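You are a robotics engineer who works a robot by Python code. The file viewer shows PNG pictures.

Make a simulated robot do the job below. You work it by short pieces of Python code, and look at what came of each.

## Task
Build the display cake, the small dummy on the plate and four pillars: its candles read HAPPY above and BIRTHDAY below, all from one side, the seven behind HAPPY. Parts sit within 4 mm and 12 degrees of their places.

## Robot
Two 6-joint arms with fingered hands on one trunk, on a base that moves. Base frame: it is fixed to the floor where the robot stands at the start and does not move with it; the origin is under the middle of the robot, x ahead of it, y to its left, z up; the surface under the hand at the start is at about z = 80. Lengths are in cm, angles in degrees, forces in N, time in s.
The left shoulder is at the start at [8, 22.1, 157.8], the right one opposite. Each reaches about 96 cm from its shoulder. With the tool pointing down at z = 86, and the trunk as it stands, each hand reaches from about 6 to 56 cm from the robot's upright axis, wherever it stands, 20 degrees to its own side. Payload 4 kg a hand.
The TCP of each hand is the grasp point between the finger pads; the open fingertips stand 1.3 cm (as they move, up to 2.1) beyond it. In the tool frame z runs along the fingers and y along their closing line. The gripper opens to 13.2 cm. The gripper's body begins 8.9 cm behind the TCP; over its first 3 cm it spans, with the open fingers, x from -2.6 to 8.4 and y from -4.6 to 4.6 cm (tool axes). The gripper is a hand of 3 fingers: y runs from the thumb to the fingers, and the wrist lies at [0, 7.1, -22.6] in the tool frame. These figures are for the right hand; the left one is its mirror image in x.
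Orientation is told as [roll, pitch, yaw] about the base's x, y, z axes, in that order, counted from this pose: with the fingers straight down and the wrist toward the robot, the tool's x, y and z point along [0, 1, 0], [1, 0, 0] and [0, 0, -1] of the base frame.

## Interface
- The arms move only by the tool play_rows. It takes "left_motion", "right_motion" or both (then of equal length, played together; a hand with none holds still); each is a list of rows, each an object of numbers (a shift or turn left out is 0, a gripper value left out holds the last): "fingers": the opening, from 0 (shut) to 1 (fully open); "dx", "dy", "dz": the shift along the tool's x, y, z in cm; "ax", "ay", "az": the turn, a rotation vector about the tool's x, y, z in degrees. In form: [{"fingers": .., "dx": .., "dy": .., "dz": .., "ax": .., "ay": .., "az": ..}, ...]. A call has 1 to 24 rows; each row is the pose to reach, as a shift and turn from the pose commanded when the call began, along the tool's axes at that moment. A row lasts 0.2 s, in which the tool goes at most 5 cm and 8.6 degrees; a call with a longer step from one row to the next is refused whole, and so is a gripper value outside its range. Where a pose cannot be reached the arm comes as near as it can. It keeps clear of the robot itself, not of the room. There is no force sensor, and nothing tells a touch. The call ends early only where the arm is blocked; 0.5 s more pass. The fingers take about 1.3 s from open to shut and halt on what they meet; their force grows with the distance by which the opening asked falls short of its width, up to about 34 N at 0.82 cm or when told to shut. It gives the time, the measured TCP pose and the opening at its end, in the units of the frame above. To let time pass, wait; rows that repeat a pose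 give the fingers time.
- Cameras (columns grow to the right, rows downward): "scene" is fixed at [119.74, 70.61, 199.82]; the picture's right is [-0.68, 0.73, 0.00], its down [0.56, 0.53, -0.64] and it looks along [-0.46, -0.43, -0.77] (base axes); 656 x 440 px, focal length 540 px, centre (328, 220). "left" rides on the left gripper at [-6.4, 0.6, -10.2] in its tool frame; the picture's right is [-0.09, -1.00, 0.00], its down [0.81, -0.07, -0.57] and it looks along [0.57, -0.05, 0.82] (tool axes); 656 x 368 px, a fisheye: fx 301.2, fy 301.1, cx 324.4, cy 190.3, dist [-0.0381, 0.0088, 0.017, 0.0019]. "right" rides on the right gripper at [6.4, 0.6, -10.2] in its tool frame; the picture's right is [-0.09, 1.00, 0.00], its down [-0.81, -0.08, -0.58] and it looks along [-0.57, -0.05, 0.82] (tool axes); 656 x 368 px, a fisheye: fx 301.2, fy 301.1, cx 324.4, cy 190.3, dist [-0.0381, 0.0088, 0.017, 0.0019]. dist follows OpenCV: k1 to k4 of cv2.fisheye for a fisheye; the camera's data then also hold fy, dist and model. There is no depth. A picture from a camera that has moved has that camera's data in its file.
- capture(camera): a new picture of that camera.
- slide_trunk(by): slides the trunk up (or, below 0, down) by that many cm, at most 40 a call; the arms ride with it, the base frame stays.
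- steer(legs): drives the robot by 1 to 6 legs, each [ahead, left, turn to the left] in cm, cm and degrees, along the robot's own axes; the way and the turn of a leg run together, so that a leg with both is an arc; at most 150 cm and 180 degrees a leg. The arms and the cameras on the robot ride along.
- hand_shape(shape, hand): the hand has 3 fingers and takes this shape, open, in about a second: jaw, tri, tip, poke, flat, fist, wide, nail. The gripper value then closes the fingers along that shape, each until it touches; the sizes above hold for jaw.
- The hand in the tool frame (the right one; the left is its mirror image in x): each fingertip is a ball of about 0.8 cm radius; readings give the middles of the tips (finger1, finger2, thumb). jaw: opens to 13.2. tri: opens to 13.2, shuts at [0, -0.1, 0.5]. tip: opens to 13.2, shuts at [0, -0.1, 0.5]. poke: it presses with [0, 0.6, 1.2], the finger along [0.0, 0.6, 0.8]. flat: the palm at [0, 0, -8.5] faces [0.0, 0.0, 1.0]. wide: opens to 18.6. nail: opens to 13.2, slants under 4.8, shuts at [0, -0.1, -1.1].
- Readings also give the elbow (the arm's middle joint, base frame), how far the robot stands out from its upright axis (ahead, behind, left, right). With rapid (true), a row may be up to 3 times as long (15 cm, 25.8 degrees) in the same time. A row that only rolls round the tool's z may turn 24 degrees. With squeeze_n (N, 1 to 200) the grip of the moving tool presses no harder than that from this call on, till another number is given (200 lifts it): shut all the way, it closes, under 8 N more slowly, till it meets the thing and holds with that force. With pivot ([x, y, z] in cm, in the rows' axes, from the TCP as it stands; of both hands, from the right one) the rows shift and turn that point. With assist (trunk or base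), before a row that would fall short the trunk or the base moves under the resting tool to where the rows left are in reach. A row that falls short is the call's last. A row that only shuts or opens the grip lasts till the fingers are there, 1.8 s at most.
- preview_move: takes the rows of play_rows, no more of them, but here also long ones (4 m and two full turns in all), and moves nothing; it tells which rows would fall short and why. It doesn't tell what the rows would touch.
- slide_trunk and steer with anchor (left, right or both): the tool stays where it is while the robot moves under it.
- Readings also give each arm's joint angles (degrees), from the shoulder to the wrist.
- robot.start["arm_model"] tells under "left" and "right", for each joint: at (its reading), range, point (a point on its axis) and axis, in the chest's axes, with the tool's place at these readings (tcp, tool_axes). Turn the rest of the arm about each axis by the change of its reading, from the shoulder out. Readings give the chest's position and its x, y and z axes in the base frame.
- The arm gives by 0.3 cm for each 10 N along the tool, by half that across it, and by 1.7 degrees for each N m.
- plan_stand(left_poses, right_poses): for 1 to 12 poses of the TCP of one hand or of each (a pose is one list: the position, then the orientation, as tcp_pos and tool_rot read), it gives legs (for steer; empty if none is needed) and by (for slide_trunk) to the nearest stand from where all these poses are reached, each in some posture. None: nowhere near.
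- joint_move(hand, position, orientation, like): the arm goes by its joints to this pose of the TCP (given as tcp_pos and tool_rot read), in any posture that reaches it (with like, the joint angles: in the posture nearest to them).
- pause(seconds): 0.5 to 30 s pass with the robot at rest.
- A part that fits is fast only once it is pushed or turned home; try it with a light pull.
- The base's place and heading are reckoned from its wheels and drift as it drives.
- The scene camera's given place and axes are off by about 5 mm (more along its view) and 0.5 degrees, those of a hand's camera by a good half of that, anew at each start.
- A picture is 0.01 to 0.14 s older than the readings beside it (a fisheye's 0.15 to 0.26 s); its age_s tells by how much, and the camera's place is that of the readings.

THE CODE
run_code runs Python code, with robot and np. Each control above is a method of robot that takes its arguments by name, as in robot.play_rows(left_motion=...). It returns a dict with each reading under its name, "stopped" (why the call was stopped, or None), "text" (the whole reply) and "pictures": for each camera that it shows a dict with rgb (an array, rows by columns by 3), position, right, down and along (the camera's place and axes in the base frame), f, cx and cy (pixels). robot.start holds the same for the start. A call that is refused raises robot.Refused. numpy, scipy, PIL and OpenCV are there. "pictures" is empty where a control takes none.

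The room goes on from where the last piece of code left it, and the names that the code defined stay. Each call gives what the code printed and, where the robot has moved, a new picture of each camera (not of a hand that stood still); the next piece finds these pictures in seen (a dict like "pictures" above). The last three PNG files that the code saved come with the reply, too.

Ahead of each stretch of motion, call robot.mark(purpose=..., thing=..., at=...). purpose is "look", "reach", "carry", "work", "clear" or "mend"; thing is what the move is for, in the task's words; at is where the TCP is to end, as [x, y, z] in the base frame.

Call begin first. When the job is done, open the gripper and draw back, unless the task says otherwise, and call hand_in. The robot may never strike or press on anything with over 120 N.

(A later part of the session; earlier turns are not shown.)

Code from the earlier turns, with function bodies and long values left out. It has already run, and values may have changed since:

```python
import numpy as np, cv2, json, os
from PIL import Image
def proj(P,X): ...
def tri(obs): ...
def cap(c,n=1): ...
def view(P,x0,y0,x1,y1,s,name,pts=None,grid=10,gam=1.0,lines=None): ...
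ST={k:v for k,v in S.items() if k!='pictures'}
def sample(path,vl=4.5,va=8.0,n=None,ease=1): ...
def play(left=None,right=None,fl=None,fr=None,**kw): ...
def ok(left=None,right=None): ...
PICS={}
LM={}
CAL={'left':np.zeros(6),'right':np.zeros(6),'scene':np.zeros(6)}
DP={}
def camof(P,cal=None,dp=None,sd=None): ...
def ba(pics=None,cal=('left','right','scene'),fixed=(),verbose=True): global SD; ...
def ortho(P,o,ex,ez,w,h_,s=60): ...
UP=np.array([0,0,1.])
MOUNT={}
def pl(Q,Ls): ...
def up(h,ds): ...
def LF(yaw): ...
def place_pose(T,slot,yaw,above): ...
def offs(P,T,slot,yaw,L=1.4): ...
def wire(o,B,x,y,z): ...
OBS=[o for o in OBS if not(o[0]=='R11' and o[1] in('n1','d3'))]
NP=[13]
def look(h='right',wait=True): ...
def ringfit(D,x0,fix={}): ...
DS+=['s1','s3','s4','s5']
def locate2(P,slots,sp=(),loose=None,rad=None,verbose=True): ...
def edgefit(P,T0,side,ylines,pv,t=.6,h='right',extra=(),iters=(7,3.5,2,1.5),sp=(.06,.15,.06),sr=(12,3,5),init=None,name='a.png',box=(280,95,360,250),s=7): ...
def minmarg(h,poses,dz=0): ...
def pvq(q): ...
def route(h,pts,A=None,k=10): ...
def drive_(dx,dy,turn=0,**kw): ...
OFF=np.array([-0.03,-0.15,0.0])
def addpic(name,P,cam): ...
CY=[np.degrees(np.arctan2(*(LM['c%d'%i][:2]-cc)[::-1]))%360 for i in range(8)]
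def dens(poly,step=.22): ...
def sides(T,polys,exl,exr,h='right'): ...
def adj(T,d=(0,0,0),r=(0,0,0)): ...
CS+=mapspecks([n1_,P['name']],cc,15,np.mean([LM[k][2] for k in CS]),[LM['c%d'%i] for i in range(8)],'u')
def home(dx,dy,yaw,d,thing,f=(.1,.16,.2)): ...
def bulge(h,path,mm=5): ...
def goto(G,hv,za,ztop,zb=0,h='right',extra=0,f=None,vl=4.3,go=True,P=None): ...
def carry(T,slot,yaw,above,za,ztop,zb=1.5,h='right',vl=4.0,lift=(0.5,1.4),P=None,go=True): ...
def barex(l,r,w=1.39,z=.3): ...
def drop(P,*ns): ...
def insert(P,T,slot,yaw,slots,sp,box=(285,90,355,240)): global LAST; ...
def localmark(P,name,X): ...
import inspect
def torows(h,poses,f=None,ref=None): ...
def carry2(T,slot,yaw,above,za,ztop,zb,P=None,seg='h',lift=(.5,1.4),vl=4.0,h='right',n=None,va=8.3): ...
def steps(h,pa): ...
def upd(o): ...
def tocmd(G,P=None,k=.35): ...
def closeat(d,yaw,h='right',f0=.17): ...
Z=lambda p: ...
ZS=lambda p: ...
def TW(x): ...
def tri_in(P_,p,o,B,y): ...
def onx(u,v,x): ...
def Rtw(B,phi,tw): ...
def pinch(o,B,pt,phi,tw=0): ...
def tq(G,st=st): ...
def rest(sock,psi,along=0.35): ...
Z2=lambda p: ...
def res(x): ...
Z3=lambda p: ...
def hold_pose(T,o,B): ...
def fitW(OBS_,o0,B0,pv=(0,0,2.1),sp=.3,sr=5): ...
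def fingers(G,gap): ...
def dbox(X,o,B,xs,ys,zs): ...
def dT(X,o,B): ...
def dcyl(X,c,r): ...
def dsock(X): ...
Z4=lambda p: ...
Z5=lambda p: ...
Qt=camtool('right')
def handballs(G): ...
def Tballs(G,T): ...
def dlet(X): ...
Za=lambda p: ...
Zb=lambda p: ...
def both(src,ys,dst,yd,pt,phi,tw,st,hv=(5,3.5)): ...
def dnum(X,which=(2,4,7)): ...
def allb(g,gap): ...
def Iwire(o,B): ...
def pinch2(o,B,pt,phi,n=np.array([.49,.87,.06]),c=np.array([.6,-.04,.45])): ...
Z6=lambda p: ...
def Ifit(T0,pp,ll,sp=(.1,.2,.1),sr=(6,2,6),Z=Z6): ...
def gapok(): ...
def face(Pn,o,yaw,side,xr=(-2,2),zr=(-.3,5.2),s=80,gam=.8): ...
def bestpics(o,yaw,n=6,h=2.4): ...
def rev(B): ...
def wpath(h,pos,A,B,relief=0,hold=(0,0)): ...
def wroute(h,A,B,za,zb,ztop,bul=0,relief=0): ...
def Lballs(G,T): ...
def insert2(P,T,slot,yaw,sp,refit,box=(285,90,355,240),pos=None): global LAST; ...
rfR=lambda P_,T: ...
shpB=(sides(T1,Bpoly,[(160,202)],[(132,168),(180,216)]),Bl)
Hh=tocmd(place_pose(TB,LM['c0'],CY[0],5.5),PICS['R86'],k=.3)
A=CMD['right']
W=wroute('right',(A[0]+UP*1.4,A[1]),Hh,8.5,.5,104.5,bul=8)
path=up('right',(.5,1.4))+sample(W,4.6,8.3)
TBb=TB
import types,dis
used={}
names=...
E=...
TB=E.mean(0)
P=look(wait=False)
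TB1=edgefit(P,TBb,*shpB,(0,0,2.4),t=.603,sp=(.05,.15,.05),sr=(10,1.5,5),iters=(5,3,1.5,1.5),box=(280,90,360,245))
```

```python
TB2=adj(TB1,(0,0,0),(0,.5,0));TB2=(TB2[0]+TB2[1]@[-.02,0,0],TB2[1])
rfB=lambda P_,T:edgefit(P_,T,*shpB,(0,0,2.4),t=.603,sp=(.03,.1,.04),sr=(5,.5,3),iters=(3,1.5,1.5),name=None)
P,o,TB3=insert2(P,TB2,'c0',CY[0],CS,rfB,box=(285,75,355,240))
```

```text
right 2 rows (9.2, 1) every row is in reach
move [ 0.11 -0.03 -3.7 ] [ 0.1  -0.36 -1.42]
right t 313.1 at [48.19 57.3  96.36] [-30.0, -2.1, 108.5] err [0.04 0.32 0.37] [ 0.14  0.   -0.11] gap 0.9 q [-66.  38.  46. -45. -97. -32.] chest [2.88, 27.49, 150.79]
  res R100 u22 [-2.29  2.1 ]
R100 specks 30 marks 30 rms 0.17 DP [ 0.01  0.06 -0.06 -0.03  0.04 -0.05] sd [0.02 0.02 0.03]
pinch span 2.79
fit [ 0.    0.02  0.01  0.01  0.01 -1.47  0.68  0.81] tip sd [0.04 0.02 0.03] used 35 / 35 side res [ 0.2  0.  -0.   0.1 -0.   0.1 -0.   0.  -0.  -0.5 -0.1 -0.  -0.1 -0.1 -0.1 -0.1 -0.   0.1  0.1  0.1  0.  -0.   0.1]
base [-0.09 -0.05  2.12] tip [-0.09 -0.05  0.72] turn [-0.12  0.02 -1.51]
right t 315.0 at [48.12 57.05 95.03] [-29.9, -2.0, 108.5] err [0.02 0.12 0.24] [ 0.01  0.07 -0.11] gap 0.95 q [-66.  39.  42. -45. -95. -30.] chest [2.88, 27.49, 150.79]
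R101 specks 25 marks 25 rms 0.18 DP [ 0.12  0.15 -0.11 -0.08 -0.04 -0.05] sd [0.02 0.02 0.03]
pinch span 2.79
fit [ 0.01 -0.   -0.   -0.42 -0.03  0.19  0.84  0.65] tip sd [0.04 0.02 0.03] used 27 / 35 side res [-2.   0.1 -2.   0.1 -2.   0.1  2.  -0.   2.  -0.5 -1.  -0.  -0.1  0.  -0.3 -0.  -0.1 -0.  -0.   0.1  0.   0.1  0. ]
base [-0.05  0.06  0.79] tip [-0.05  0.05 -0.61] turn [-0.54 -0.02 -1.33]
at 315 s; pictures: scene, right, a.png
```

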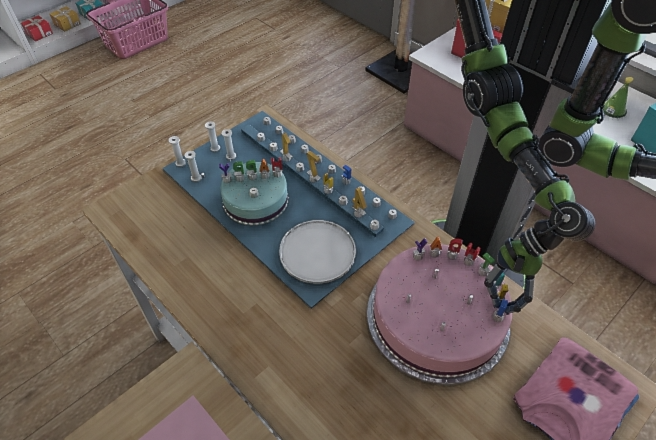

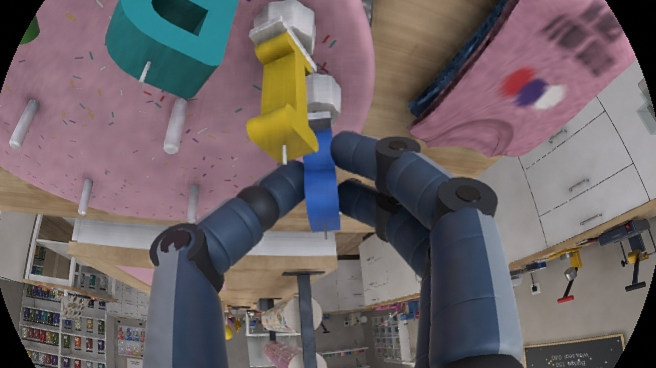

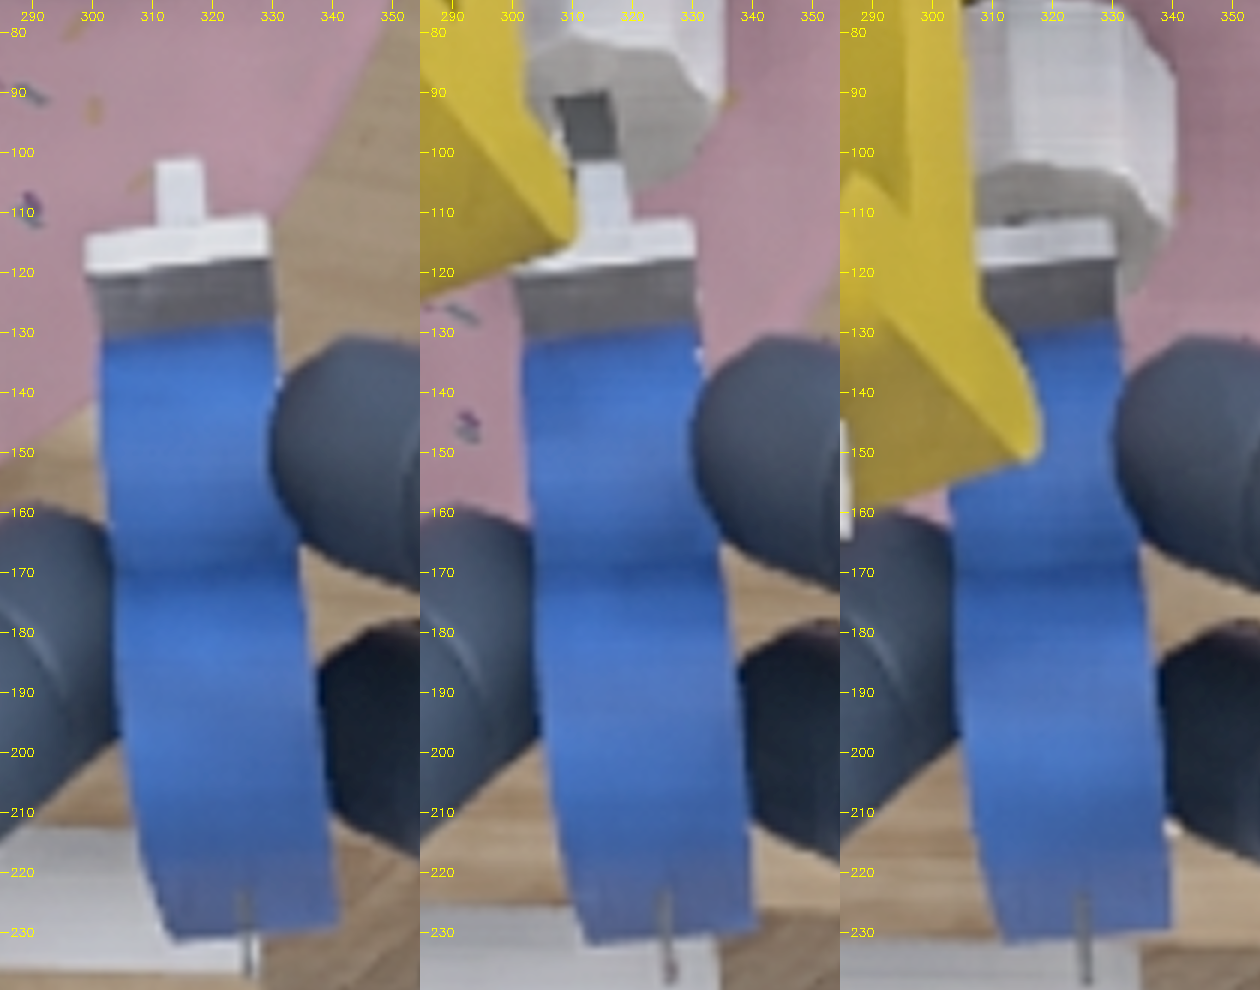

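```python
home(.02,-.03,CY[0],o[2]+.1,'B candle',f=(.1,.16,.21))
P=look();locate2(P,[],CS,.12);LAST=P
Q=camof(P)
view(P,270,70,370,260,6,'a.png',gam=.8,lines=pl(Q,wire(LM['c0'],LF(CY[0]),(-1.39,1.39),(-.645,.645),(0.0,.38))+wire(LM['c0'],LF(CY[0]),(-1.12,0),(-.6,.6),(4.36,4.36))))
DONE=['c%d'%i for i in range(8)]
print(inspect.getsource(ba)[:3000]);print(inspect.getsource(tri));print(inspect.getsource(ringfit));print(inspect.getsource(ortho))
```

```text
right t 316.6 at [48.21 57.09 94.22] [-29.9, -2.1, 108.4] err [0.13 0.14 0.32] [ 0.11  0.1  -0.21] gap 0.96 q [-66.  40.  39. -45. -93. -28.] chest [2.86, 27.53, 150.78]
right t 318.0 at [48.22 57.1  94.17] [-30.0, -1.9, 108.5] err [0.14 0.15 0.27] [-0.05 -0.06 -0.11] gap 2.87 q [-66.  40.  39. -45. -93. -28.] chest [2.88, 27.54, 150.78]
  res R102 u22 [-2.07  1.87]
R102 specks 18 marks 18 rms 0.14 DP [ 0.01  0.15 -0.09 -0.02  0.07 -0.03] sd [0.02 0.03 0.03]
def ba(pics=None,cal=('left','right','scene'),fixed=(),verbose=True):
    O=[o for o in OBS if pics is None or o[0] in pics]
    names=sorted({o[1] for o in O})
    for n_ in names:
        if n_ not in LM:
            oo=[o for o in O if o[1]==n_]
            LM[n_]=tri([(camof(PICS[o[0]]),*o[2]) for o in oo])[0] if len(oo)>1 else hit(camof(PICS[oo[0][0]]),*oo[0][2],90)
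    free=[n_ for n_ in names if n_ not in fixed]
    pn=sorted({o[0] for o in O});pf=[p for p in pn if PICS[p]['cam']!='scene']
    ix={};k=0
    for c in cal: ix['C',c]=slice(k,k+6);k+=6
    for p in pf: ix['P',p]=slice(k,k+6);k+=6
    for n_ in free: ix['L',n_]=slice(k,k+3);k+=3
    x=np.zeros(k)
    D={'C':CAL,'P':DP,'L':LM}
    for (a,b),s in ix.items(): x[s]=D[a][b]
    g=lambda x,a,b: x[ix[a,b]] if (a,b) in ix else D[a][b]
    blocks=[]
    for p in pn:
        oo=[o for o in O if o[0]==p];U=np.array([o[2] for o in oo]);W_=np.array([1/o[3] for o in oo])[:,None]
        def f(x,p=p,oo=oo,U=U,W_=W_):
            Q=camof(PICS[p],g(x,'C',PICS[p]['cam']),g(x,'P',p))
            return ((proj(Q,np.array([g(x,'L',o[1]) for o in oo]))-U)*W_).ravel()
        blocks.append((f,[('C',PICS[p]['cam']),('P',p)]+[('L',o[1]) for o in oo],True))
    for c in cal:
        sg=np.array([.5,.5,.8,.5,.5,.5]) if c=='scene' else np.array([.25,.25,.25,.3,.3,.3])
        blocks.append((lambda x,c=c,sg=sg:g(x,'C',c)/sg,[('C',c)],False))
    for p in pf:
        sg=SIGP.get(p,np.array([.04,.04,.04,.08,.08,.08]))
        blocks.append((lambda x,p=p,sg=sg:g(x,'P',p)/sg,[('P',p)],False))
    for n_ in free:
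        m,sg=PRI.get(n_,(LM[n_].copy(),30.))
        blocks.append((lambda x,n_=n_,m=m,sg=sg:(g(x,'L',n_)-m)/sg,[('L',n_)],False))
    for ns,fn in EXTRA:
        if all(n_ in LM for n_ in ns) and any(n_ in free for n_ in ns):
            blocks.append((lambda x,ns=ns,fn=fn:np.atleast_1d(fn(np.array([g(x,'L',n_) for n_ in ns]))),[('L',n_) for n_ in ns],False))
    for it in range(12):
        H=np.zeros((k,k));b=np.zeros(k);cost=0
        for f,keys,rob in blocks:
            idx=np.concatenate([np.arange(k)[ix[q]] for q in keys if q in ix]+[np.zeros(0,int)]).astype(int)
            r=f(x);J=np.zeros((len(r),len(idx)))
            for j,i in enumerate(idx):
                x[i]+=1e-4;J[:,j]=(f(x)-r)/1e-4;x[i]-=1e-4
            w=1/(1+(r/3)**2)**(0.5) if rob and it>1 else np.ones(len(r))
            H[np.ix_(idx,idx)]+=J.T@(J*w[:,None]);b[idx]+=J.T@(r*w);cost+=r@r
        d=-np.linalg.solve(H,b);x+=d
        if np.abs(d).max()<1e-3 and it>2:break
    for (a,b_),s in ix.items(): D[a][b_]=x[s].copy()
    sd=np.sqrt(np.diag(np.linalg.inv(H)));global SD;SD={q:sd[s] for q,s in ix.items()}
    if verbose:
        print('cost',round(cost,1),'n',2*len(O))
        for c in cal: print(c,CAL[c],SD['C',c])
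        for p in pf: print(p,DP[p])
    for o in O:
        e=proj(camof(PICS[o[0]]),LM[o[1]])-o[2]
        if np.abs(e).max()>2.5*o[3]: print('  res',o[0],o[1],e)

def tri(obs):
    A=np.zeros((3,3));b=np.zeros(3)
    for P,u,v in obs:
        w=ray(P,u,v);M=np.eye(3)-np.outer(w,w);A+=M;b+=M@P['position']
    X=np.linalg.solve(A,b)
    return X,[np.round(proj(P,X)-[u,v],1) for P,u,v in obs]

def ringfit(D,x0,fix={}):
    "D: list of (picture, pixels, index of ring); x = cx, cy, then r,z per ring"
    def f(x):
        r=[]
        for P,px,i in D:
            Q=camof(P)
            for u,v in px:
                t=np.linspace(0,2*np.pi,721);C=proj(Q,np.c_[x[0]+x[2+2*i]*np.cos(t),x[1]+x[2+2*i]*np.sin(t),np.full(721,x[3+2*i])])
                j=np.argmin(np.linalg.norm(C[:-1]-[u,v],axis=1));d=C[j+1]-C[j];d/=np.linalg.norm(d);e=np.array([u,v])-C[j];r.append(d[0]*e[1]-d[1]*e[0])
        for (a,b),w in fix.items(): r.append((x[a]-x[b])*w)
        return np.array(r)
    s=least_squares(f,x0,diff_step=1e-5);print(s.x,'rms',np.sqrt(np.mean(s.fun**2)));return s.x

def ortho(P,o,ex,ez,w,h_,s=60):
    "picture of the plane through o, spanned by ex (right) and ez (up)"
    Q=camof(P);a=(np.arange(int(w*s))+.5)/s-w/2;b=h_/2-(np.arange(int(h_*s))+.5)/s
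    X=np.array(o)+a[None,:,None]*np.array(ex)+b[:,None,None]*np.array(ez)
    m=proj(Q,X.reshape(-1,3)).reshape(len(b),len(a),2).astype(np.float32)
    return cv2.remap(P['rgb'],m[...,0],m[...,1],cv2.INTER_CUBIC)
at 319 s; pictures: scene, right, a.png
```

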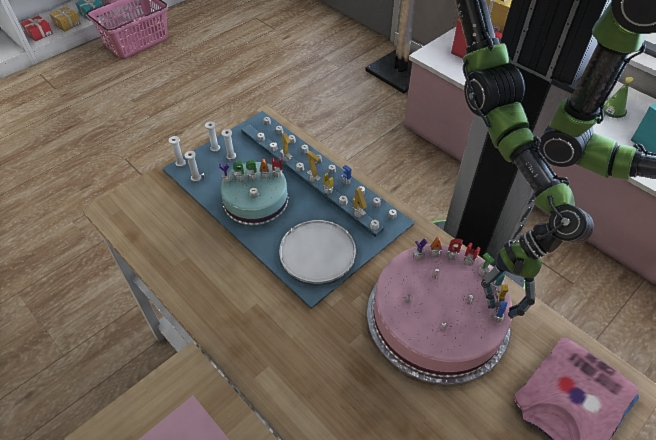

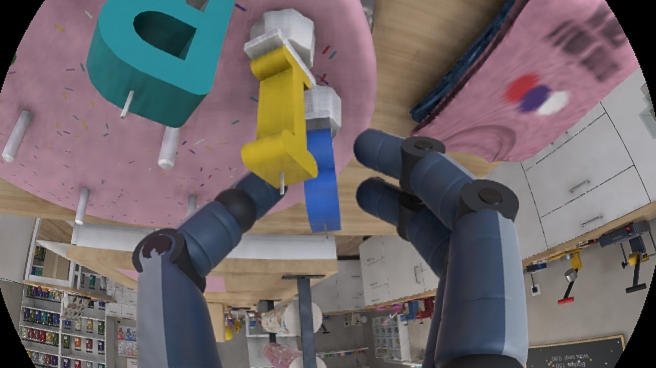

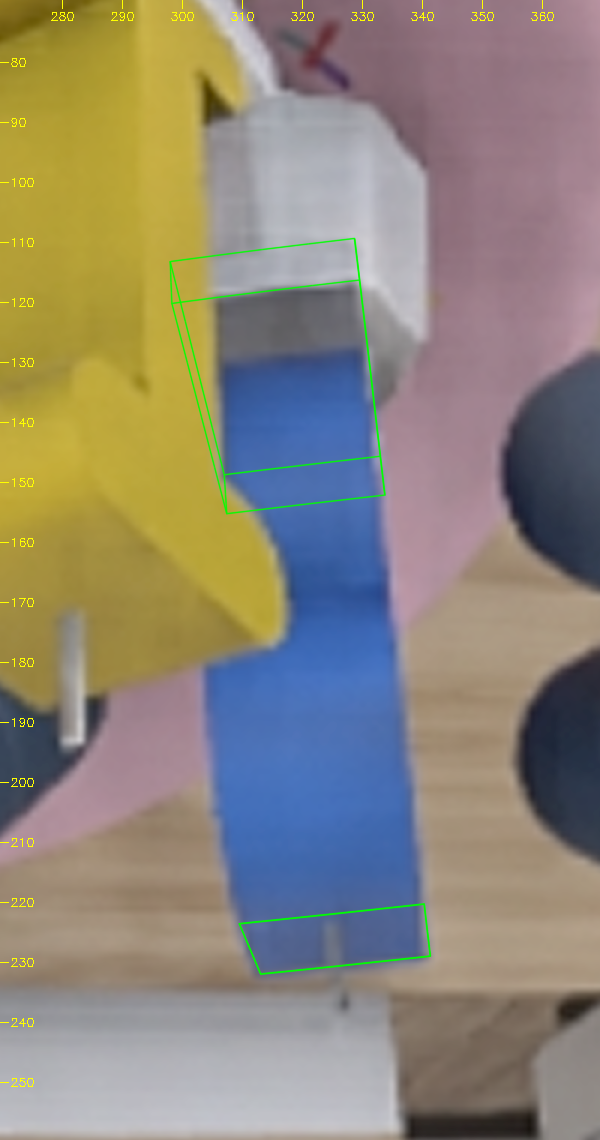

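```python
Image.fromarray(np.hstack([view(PICS['R87'],530,0,656,210,5,None,gam=1.2),view(PICS['R53'],495,40,656,250,5,None,gam=1.0)])).save('a.png')
Image.fromarray(np.vstack([view(PICS['R95'],95,185,205,245,10,None,gam=.6),view(PICS['R96'],95,215,205,275,10,None,gam=.6)])).save('b.png')
Image.fromarray(np.hstack([view(PICS['R72'],225,30,275,130,9,None,gam=1),view(PICS['R102'],145,105,195,205,9,None,gam=1),view(PICS['R102'],55,160,105,260,9,None,gam=1)])).save('c.png')
```

```text
at 319 s; pictures: a.png, b.png, c.png
```

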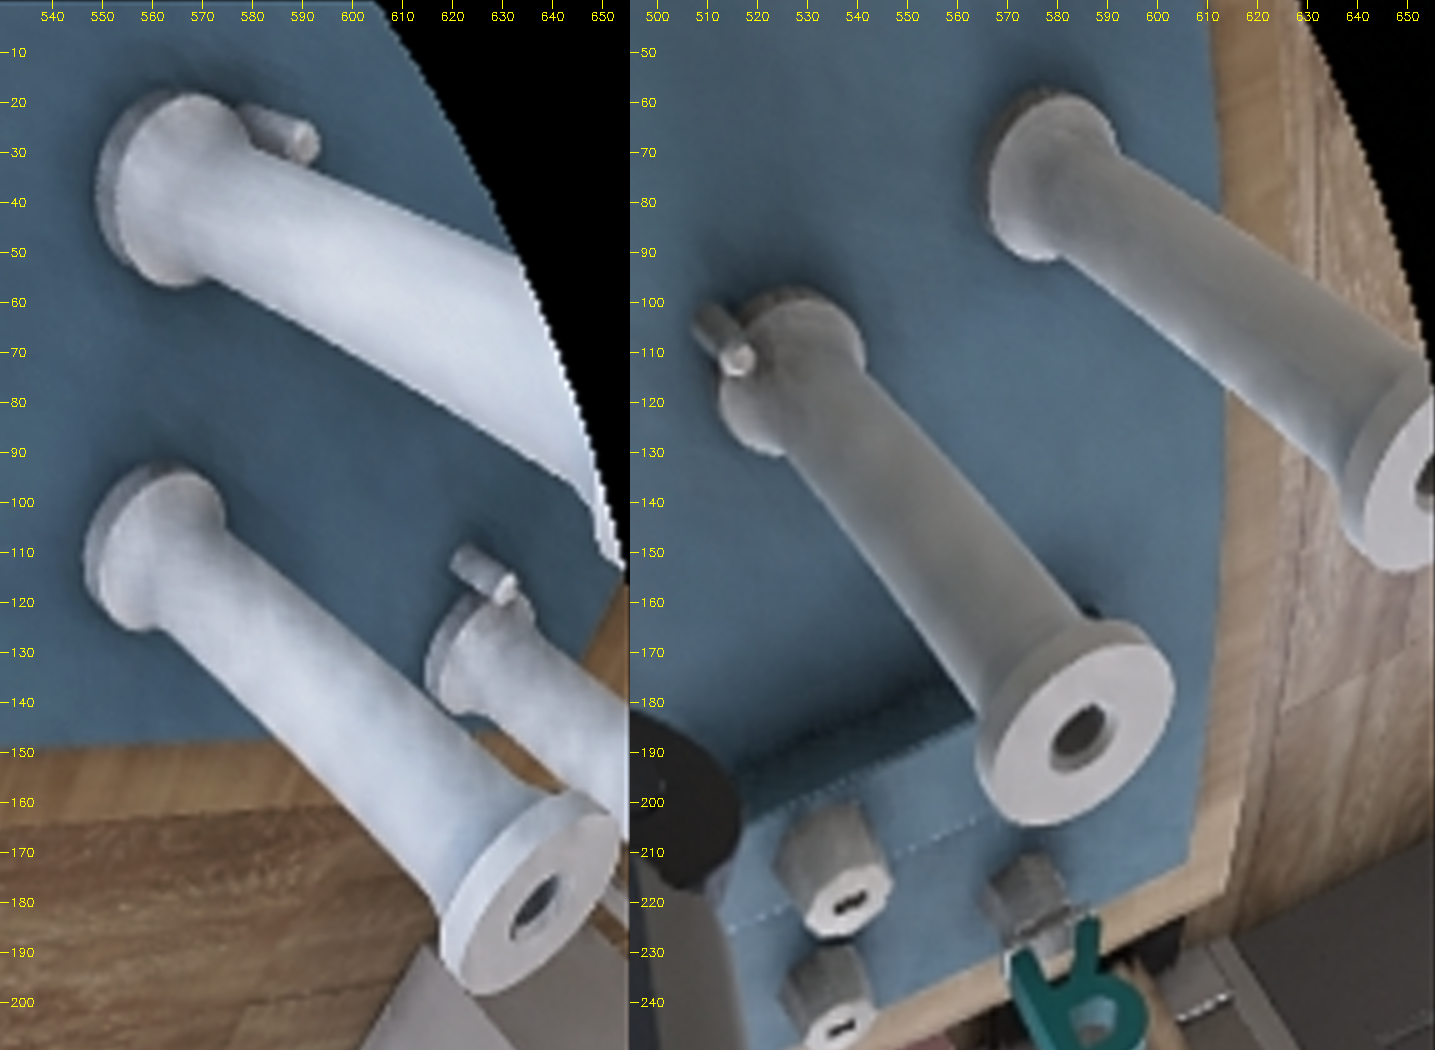

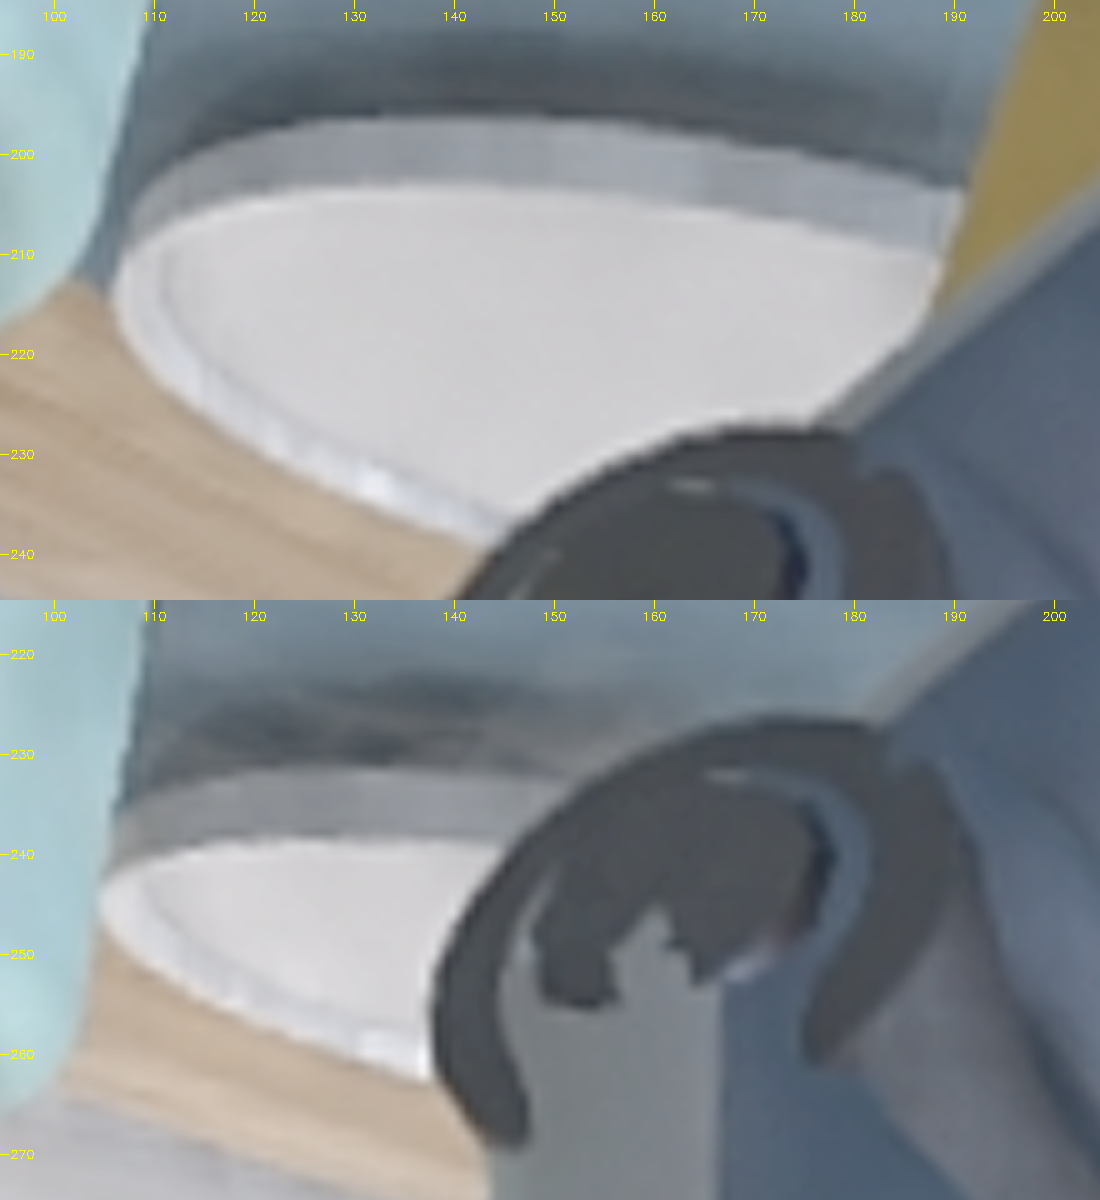

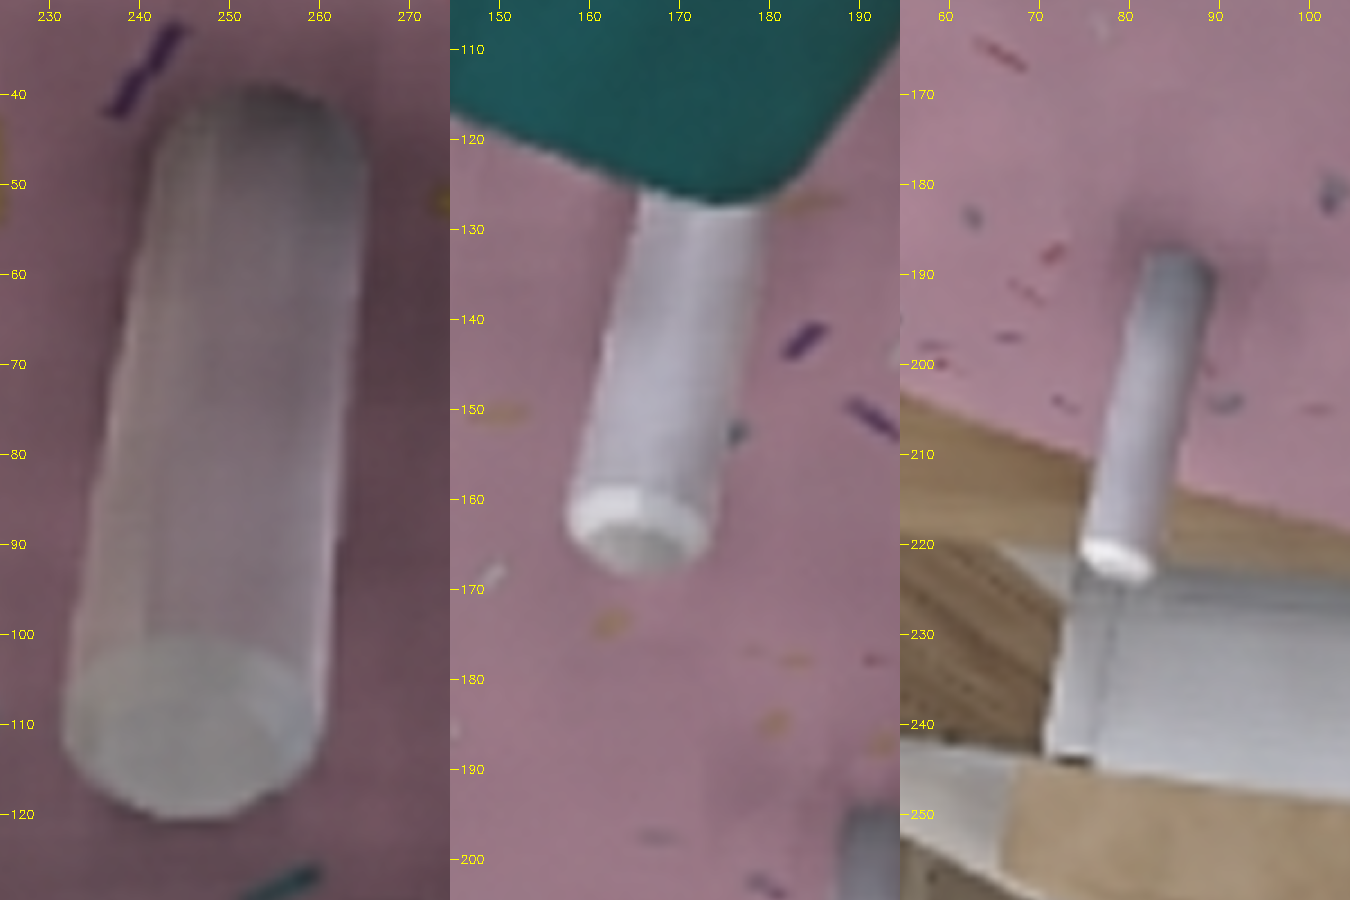

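```python
print({k:ST[k] for k in ST if k not in('pictures','text')})
print(list(PICS.keys()))
print({k:np.round(v,2).tolist() for k,v in LM.items() if k not in CS and k not in DS})
print(CAL, OFF)
print(robot.start['arm_model']['right'])
S=cap('scene',4)
from PIL import Image
Image.fromarray(S['rgb']).resize((1312,880),Image.LANCZOS).save('s.png')
```

```text
{'stopped': None, 't': 318.5, 'left_tcp_pos': [11.61, 82.08, 96.07], 'left_tool_rot': [-5.2, -4.9, -175.2], 'left_finger_gap': 2.86, 'left_shape': 'jaw', 'left_fingertips': [[-1.22, 2.15, 0.48], [1.24, 2.25, 0.5], [-0.09, -2.46, 0.37]], 'left_joint angles': [99.5, -10.8, 0.0, 117.1, 36.3, -101.5, 93.1], 'left_elbow': [11.43, 46.04, 113.13], 'right_tcp_pos': [48.22, 57.09, 94.17], 'right_tool_rot': [-30.0, -1.9, 108.5], 'right_finger_gap': 2.94, 'right_shape': 'jaw', 'right_fingertips': [[1.22, 2.19, 0.56], [-1.23, 2.16, 0.54], [-0.03, -2.29, 0.45]], 'right_joint angles': [-66.3, 39.9, 0.0, 39.0, -44.7, -93.0, -28.1], 'right_elbow': [21.38, 29.35, 124.2], 'trunk travel left (down, up)': [-76.0, 8.0], 'robot x, y, heading': [2.67, 27.16, -0.8], 'stands out': [47.3, 29.0, 62.9, 31.7], 'chest position': [2.88, 27.54, 150.78], 'chest axes': [[0.9999, -0.0151, -0.0011], [0.0151, 0.9999, -0.0019], [0.0011, 0.0019, 1.0]], 'arm_model': {'left': {'at': [40.9, 31.94, 0.0, 53.24, -27.55, -114.7, -45.95], 'range': [[-107.0, 107.0], [-66.0, 124.0], [0.0, 0.0], [2.0, 147.0], [-164.0, 164.0], [-115.0, 115.0], [-172.0, 172.0]], 'point': [[7.47, 21.94, 10.42], [7.5, 21.95, 0.06], [12.03, 25.86, -9.47], [25.02, 37.07, -29.69], [33.04, 44.01, -34.36], [50.56, 59.18, -36.25], [46.09, 59.19, -41.63]], 'axis': [[-0.0032, -0.0008, 1.0], [0.6547, -0.7559, 0.0015], [0.0, 0.0, 0.0], [0.6547, -0.7559, 0.0015], [-0.7535, -0.6525, 0.0811], [0.5525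, -0.6952, -0.4597], [0.6386, -0.0014, 0.7696]], 'slides': [False, False, False, False, False, False, False], 'tcp': [43.62, 59.21, -58.85], 'tool_axes': [[0.0009, 1.0, 0.0011], [1.0, -0.0009, 0.0055], [0.0055, 0.0011, -1.0]]}, 'right': {'at': [6.04, 43.54, 0.0, 32.67, -4.3, -115.87, -6.52], 'range': [[-107.0, 107.0], [-66.0, 124.0], [0.0, 0.0], [2.0, 147.0], [-164.0, 164.0], [-115.0, 115.0], [-172.0, 172.0]], 'point': [[7.47, -22.22, 10.38], [7.5, -22.21, 0.02], [15.23, -23.02, -8.11], [36.0, -25.2, -24.46], [45.69, -26.22, -30.73], [68.17, -28.59, -36.21], [63.69, -28.59, -41.59]], 'axis': [[0.0032, 0.0008, -1.0], [-0.1053, -0.9944, -0.0012], [0.0, 0.0, 0.0], [-0.1053, -0.9944, -0.0012], [0.9665, -0.102, -0.2355], [-0.0874, -0.9936, 0.0717], [-0.6389, 0.0007, -0.7693]], 'slides': [False, False, False, False, False, False, False], 'tcp': [61.21, -28.57, -58.8], 'tool_axes': [[0.0, 1.0, 0.0009], [1.0, 0.0, 0.0051], [0.0051, 0.0009, -1.0]]}}, "right joints allow a turn about the tool's z of": [220.0, -130.0], "left joints allow a turn about the tool's z of": [20.0, -70.0]}
['S0', 'S1', 'R0', 'R1', 'L0', 'R2', 'R3', 'R4', 'R5', 'S2', 'R6', 'S3', 'R7', 'R8', 'R9', 'R10', 'R11', 'R12', 'R13', 'R14', 'R15', 'R16', 'R17', 'L18', 'R19', 'R20', 'R21', 'R22', 'R23', 'R24', 'R25', 'R26', 'R27', 'R28', 'S4', 'R29', 'R30', 'R31', 'R32', 'R33', 'R34', 'R35', 'R36', 'R37', 'R38', 'R39', 'R40', 'R41', 'R42', 'R43', 'R44', 'R45', 'R46', 'R47', 'R48', 'R49', 'R50', 'R51', 'R52', 'R53', 'R54', 'R55', 'R56', 'R57', 'R58', 'R59', 'R60', 'R61', 'R62', 'R63', 'R64', 'R65', 'R66', 'S20', 'R67', 'S21', 'R68', 'R69', 'R70', 'R71', 'R72', 'R73', 'R74', 'R75', 'R76', 'S22', 'R77', 'S23', 'R78', 'R79', 'R80', 'R81', 'R82', 'R83', 'S24', 'R84', 'R85', 'R86', 'R87', 'R88', 'R89', 'R90', 'R91', 'R92',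 'R93', 'R94', 'R95', 'R96', 'R97', 'R99', 'R100', 'R101', 'R102']
{'c0': [48.45, 57.19, 91.32], 'c1': [44.64, 55.13, 91.32], 'c2': [41.74, 51.91, 91.31], 'c3': [40.08, 47.91, 91.32], 'c4': [39.85, 43.59, 91.32], 'c5': [41.06, 39.44, 91.32], 'c6': [43.6, 35.92, 91.32], 'c7': [47.16, 33.46, 91.32], 'd0': [50.49, -14.13, 89.52], 'd1': [53.32, -16.35, 89.52], 'd2': [56.15, -18.56, 89.52], 'd3': [58.98, -20.77, 89.51], 'd4': [61.81, -22.98, 89.51], 'd5': [60.33, -13.22, 89.52], 'f0': [39.92, -33.54, 84.13], 'p0': [50.82, -35.67, 90.77], 'p1': [51.98, -42.04, 90.77], 'p2': [64.25, -36.07, 90.77], 'p3': [63.55, -44.68, 90.77], 's0': [59.42, -22.85, 87.83], 's2': [54.12, -22.0, 87.85], 's6': [53.0, -20.31, 87.85], 's7': [53.19, -20.01, 87.87], 's8': [57.44, -24.2, 87.85], 'n1': [32.43, -33.13, 82.54], 'k0': [32.35, -34.38, 80.74], 'k1': [31.1, -32.84, 80.49], 'f1': [40.26, -27.34, 84.13], 'f3x': [40.83, -14.89, 84.13]}
{'left': array([ 0.03,  0.03, -0.16,  0.02, -0.03,  0.05]), 'right': array([ 0.14, -0.23, -0.11,  0.05, -0.02,  0.09]), 'scene': array([-0.07,  0.21,  0.07, -0.14,  0.12,  0.01])} [-0.03 -0.15  0.  ]
{'at': [6.04, 43.54, 0.0, 32.67, -4.3, -115.87, -6.52], 'range': [[-107.0, 107.0], [-66.0, 124.0], [0.0, 0.0], [2.0, 147.0], [-164.0, 164.0], [-115.0, 115.0], [-172.0, 172.0]], 'point': [[7.47, -22.22, 10.38], [7.5, -22.21, 0.02], [15.23, -23.02, -8.11], [36.0, -25.2, -24.46], [45.69, -26.22, -30.73], [68.17, -28.59, -36.21], [63.69, -28.59, -41.59]], 'axis': [[0.0032, 0.0008, -1.0], [-0.1053, -0.9944, -0.0012], [0.0, 0.0, 0.0], [-0.1053, -0.9944, -0.0012], [0.9665, -0.102, -0.2355], [-0.0874, -0.9936, 0.0717], [-0.6389, 0.0007, -0.7693]], 'slides': [False, False, False, False, False, False, False], 'tcp': [61.21, -28.57, -58.8], 'tool_axes': [[0.0, 1.0, 0.0009], [1.0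, 0.0, 0.0051], [0.0051, 0.0009, -1.0]]}
at 319 s; pictures: s.png
```

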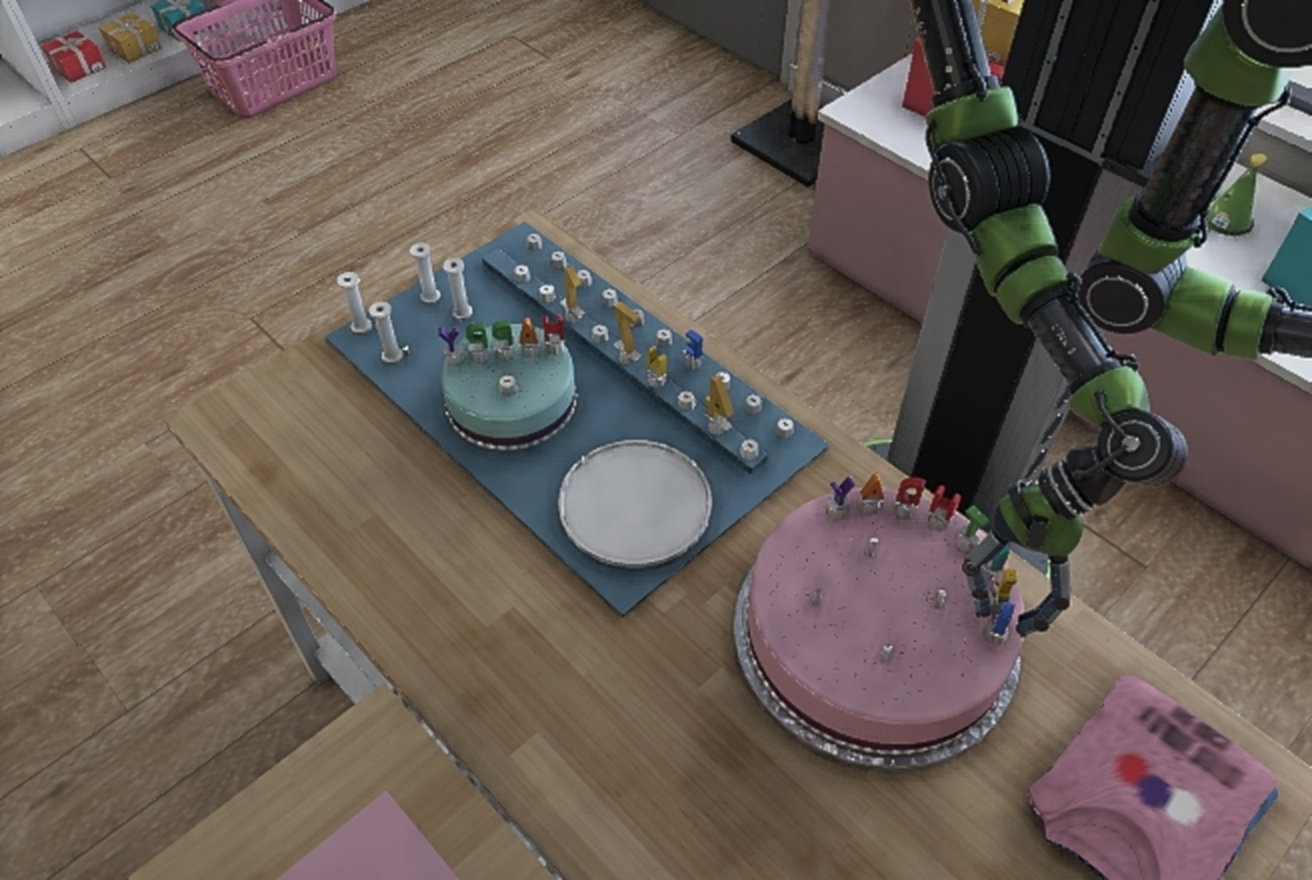

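```python
PG=np.array([[49.1,40.1,92.1],[59.2,39.5,92.1],[49.6,50.2,92.1],[59.6,49.7,92.1]])
for n,P in PICS.items():
    if n[0]!='R' or n not in DP: continue
    Q=camof(P);s=''
    for g in PG:
        u=proj(Q,g);d=g-Q['position']
        s+=' %5.1f'%np.linalg.norm(d) if (10<u[0]<645 and 10<u[1]<358 and d@Q['along']>0) else '     -'
    nob=sum(o[0]==n for o in OBS)
    if nob and s.count('-')<4: print(n,s,nob,Q['position'].round(1))
```

```text
R6   66.6  64.5  76.2  74.4 30 [ 64.  -23.6 104.2]
R7   65.9  63.7     -  73.7 29 [ 64.7 -23.1 102.8]
R8      -  63.5     -  73.5 28 [ 64.6 -23.  101.9]
R9      -  63.2     -     - 24 [ 64.5 -22.9 100.8]
R12   62.1  61.1  71.9  71.1 6 [ 56.9 -20.3 104.2]
R13   61.9  60.9  71.7  70.9 18 [ 57.  -20.1 104.1]
R14   61.3  60.1  71.1  70.2 18 [ 57.5 -19.7 102.3]
R15   61.1  59.9  71.0  70.0 19 [ 57.6 -19.7 101.4]
R16   63.0  61.9  72.6  71.7 17 [ 57.5 -19.6 110.3]
R17   65.8  66.7  75.7  76.5 11 [ 45.  -23.6 108.3]
R19   65.7  66.6  75.5  76.4 11 [ 44.7 -23.4 108.3]
R22   63.5  62.3     -  72.3 22 [ 58.4 -21.3 105.4]
R23      -  62.0     -  72.1 26 [ 58.6 -21.5 102.9]
R24      -  61.9     -     - 24 [ 58.4 -21.6 102.1]
R27   29.3  32.2  37.9  40.2 16 [ 44.   16.7 109.1]
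R28   19.5  24.0  25.6  29.2 56 [ 44.   31.8 109. ]
R29   17.6  22.2  23.8  27.4 52 [ 44.5  32.6 107.3]
R30   16.5  21.5  22.9  26.7 47 [ 44.5  32.9 106.2]
R33   20.3  20.3  27.0  27.0 39 [ 53.6  29.1 108.6]
R34   18.4     -  25.3  25.1 35 [ 53.9  30.  106.6]
R35   17.7     -  24.8  24.7 35 [ 54.   29.8 105.6]
R38   17.3  19.7  24.6  26.3 42 [ 49.1  30.  106.2]
R39   16.1  18.8  24.0  25.9 43 [ 48.8  29.6 104.2]
R40   15.1  18.0  23.3  25.3 37 [ 48.9  29.5 102.9]
R43   70.8  68.8  80.3  78.6 24 [ 64.5 -26.7 109.9]
R44      -  67.0     -  77.0 13 [ 64.9 -26.  105.3]
R45      -  66.7     -  76.7 12 [ 65.  -25.8 104.1]
R46      -  66.6     -  76.6 16 [ 65.1 -25.9 103.3]
R49   72.6  70.1  82.0  79.9 11 [ 67.8 -27.9 109.2]
R50   72.5  70.0  81.9  79.8 9 [ 67.9 -27.8 109.2]
R51   72.4  69.9  82.0  79.9 9 [ 67.5 -28.8 104.7]
R52   72.2  69.7  81.8  79.7 8 [ 67.6 -28.7 103.8]
R53   72.1  69.6  81.7  79.5 12 [ 67.6 -28.7 102.7]
R56   20.3  26.2  24.5  29.5 46 [ 40.3  36.4 110. ]
R57   19.7  26.6  23.7  29.6 36 [ 38.2  37.1 108.2]
R58   18.6  26.1  22.5  29.0 31 [ 37.4  37.7 106.3]
R59   17.4  25.3  21.6  28.3 30 [ 37.4  37.7 104.8]
R60   16.8  24.8  21.1  27.8 30 [ 37.5  37.7 104. ]
R64   23.3  29.7  25.1  31.0 37 [ 37.4  41.4 112.2]
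R65   19.1  26.3  21.6  28.0 40 [ 38.2  40.8 107.8]
R66   18.3  25.8  20.8  27.6 44 [ 37.8  40.9 106.6]
R67   21.3  29.1  22.1  29.5 44 [ 35.2  44.3 107.7]
R68   21.4  28.2  19.3  26.5 32 [ 38.   50.  107.5]
R69   18.5     -  16.9  24.9 34 [ 37.9  48.6 104.2]
R70   18.4     -  16.7  24.7 34 [ 38.1  48.6 104.2]
R71      -     -   9.6     - 9 [51.1 44.2 99.4]
R72      -     -   8.5     - 12 [51.1 44.3 98. ]
R73      -     -  16.2  22.5 17 [ 42.5  51.9 106.6]
R74      -     -  13.7  20.6 16 [ 42.9  51.4 104. ]
R75      -     -  13.8  20.6 16 [ 42.9  51.5 104.1]
R76   17.5  26.3  21.8  29.3 31 [ 35.   37.4 102.1]
R77   16.8  25.9  21.3  28.9 23 [ 34.7  37.4 100.4]
R78   16.4  25.7  21.0  28.7 14 [34.7 37.4 99.5]
R79   15.9  25.3  20.6  28.4 5 [34.8 37.4 98.4]
R83   22.5  29.9  19.8  27.8 26 [ 35.7  51.5 106.1]
R84   21.6  29.3  18.8  27.2 22 [ 35.5  51.3 104.6]
R85   20.9  28.8  18.1  26.7 23 [ 35.5  51.3 103.5]
R86   20.3  28.3  17.4  26.1 22 [ 35.6  51.2 102.4]
R90   25.9  29.1  20.3     - 29 [ 46.4  58.  110.6]
R91   23.3  27.0  16.8     - 27 [ 46.   58.3 106.4]
R92   22.8  26.6  16.1     - 26 [ 46.   58.3 105.6]
R93   22.6  26.4  15.7  20.7 26 [ 45.9  58.3 105.1]
R94   22.1  26.0  15.1  20.2 24 [ 46.   58.3 104.3]
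R99   22.3  29.1  18.2  25.9 29 [ 37.7  54.  105.4]
R100   20.5  27.7  15.7  24.2 30 [ 37.8  54.3 101.7]
R101   19.8  27.2  14.9  23.7 25 [ 37.8  54.2 100.4]
R102      -  27.0  14.5  23.4 18 [37.8 54.3 99.5]
at 319 s; pictures: none, as the robot has not moved
```

```python
def topview(P,c,z,w=2.4,s=80):
    return ortho(P,[c[0],c[1],z],[0,-1,0],[1,0,0],w,w,s)
def sheet(tiles,name='a.png'):
    Image.fromarray(np.vstack([np.hstack(r) for r in tiles])).save(name)
def lab(im,t):
    im=np.ascontiguousarray(im);cv2.putText(im,t,(3,14),0,.45,(255,255,0),1);h_,w_=im.shape[:2]
    cv2.line(im,(w_//2-5,h_//2),(w_//2+5,h_//2),(0,255,0),1);cv2.line(im,(w_//2,h_//2-5),(w_//2,h_//2+5),(0,255,0),1);return im
PN=['R28','R33','R38','R58','R65','R68','R90','R93']
sheet([[lab(topview(PICS[n],g,92.1,2.4,70),n) for n in PN] for g in PG])
```

```text
at 319 s; pictures: a.png
```

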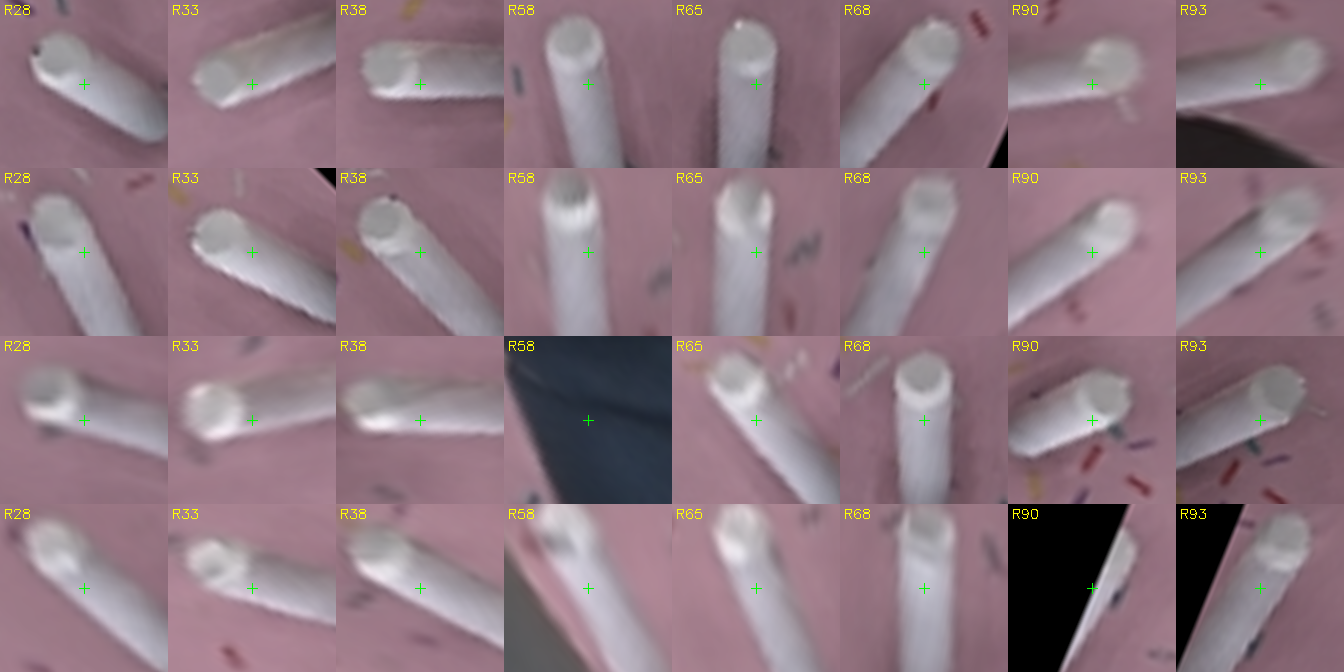

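```python
rd={0:[(63,55),(216,80),(383,68),(573,38),(747,42),(934,45),(1115,64),(1302,61)],
1:[(58,219),(221,232),(383,222),(571,190),None,(930,198),(1113,220),(1293,211)],
2:[(48,387),(211,411),(368,403),None,(735,375),(922,374),(1105,394),(1277,388)],
3:[(48,542),(209,561),(374,546),None,None,(928,520),None,(1283,536)]}
PG2=[]
for k,L in rd.items():
    O=[]
    for j,(n,p) in enumerate(zip(PN,L)):
        if p is None: continue
        a=(p[0]-168*j-83.5)/70;b=-(p[1]-168*k-83.5)/70
        X=PG[k]+np.array([b,-a,0]);Q=camof(PICS[n]);O.append((Q,*proj(Q,X)))
    X,r=tri(O);print(k,X,np.array(r).ravel());PG2.append(X)
PG2=np.array(PG2)
for a,b in ((0,1),(0,2),(1,3),(2,3),(0,3),(1,2)): d=PG2[b]-PG2[a];print(a,b,np.linalg.norm(d[:2]).round(2),np.degrees(np.arctan2(d[1],d[0])).round(1))
sheet([[lab(topview(PICS[n],g,g[2],1.6,105),n) for n in PN] for g in PG2])
```

```text
0 [49.31 40.23 92.59] [ 0.4  1.3  0.1 -0.6  0.2 -0.3  0.2 -0.   0.1 -0.3 -0.4 -0.4  0.2  0.1  0.2 -0.3]
1 [59.31 39.68 92.54] [-0.6  0.3 -0.2  0.5 -0.2 -0.6  0.3 -0.2  0.1 -0.5 -0.2 -0.2  0.1 -0. ]
2 [49.87 50.21 92.56] [ 0.3  0.3 -0.5 -0.1 -0.5 -0.6  0.2  0.   0.2 -0.1 -0.1  0.  -0.3  0.9]
3 [59.8  49.67 92.59] [-0.2 -0.1 -0.1 -0.2  0.   0.3  0.4  0.2  0.2  0.4]
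0 1 10.01 -3.1
0 2 10.0 86.8
1 3 10.0 87.2
2 3 9.95 -3.1
0 3 14.12 42.0
1 2 14.15 131.9
at 319 s; pictures: a.png
```

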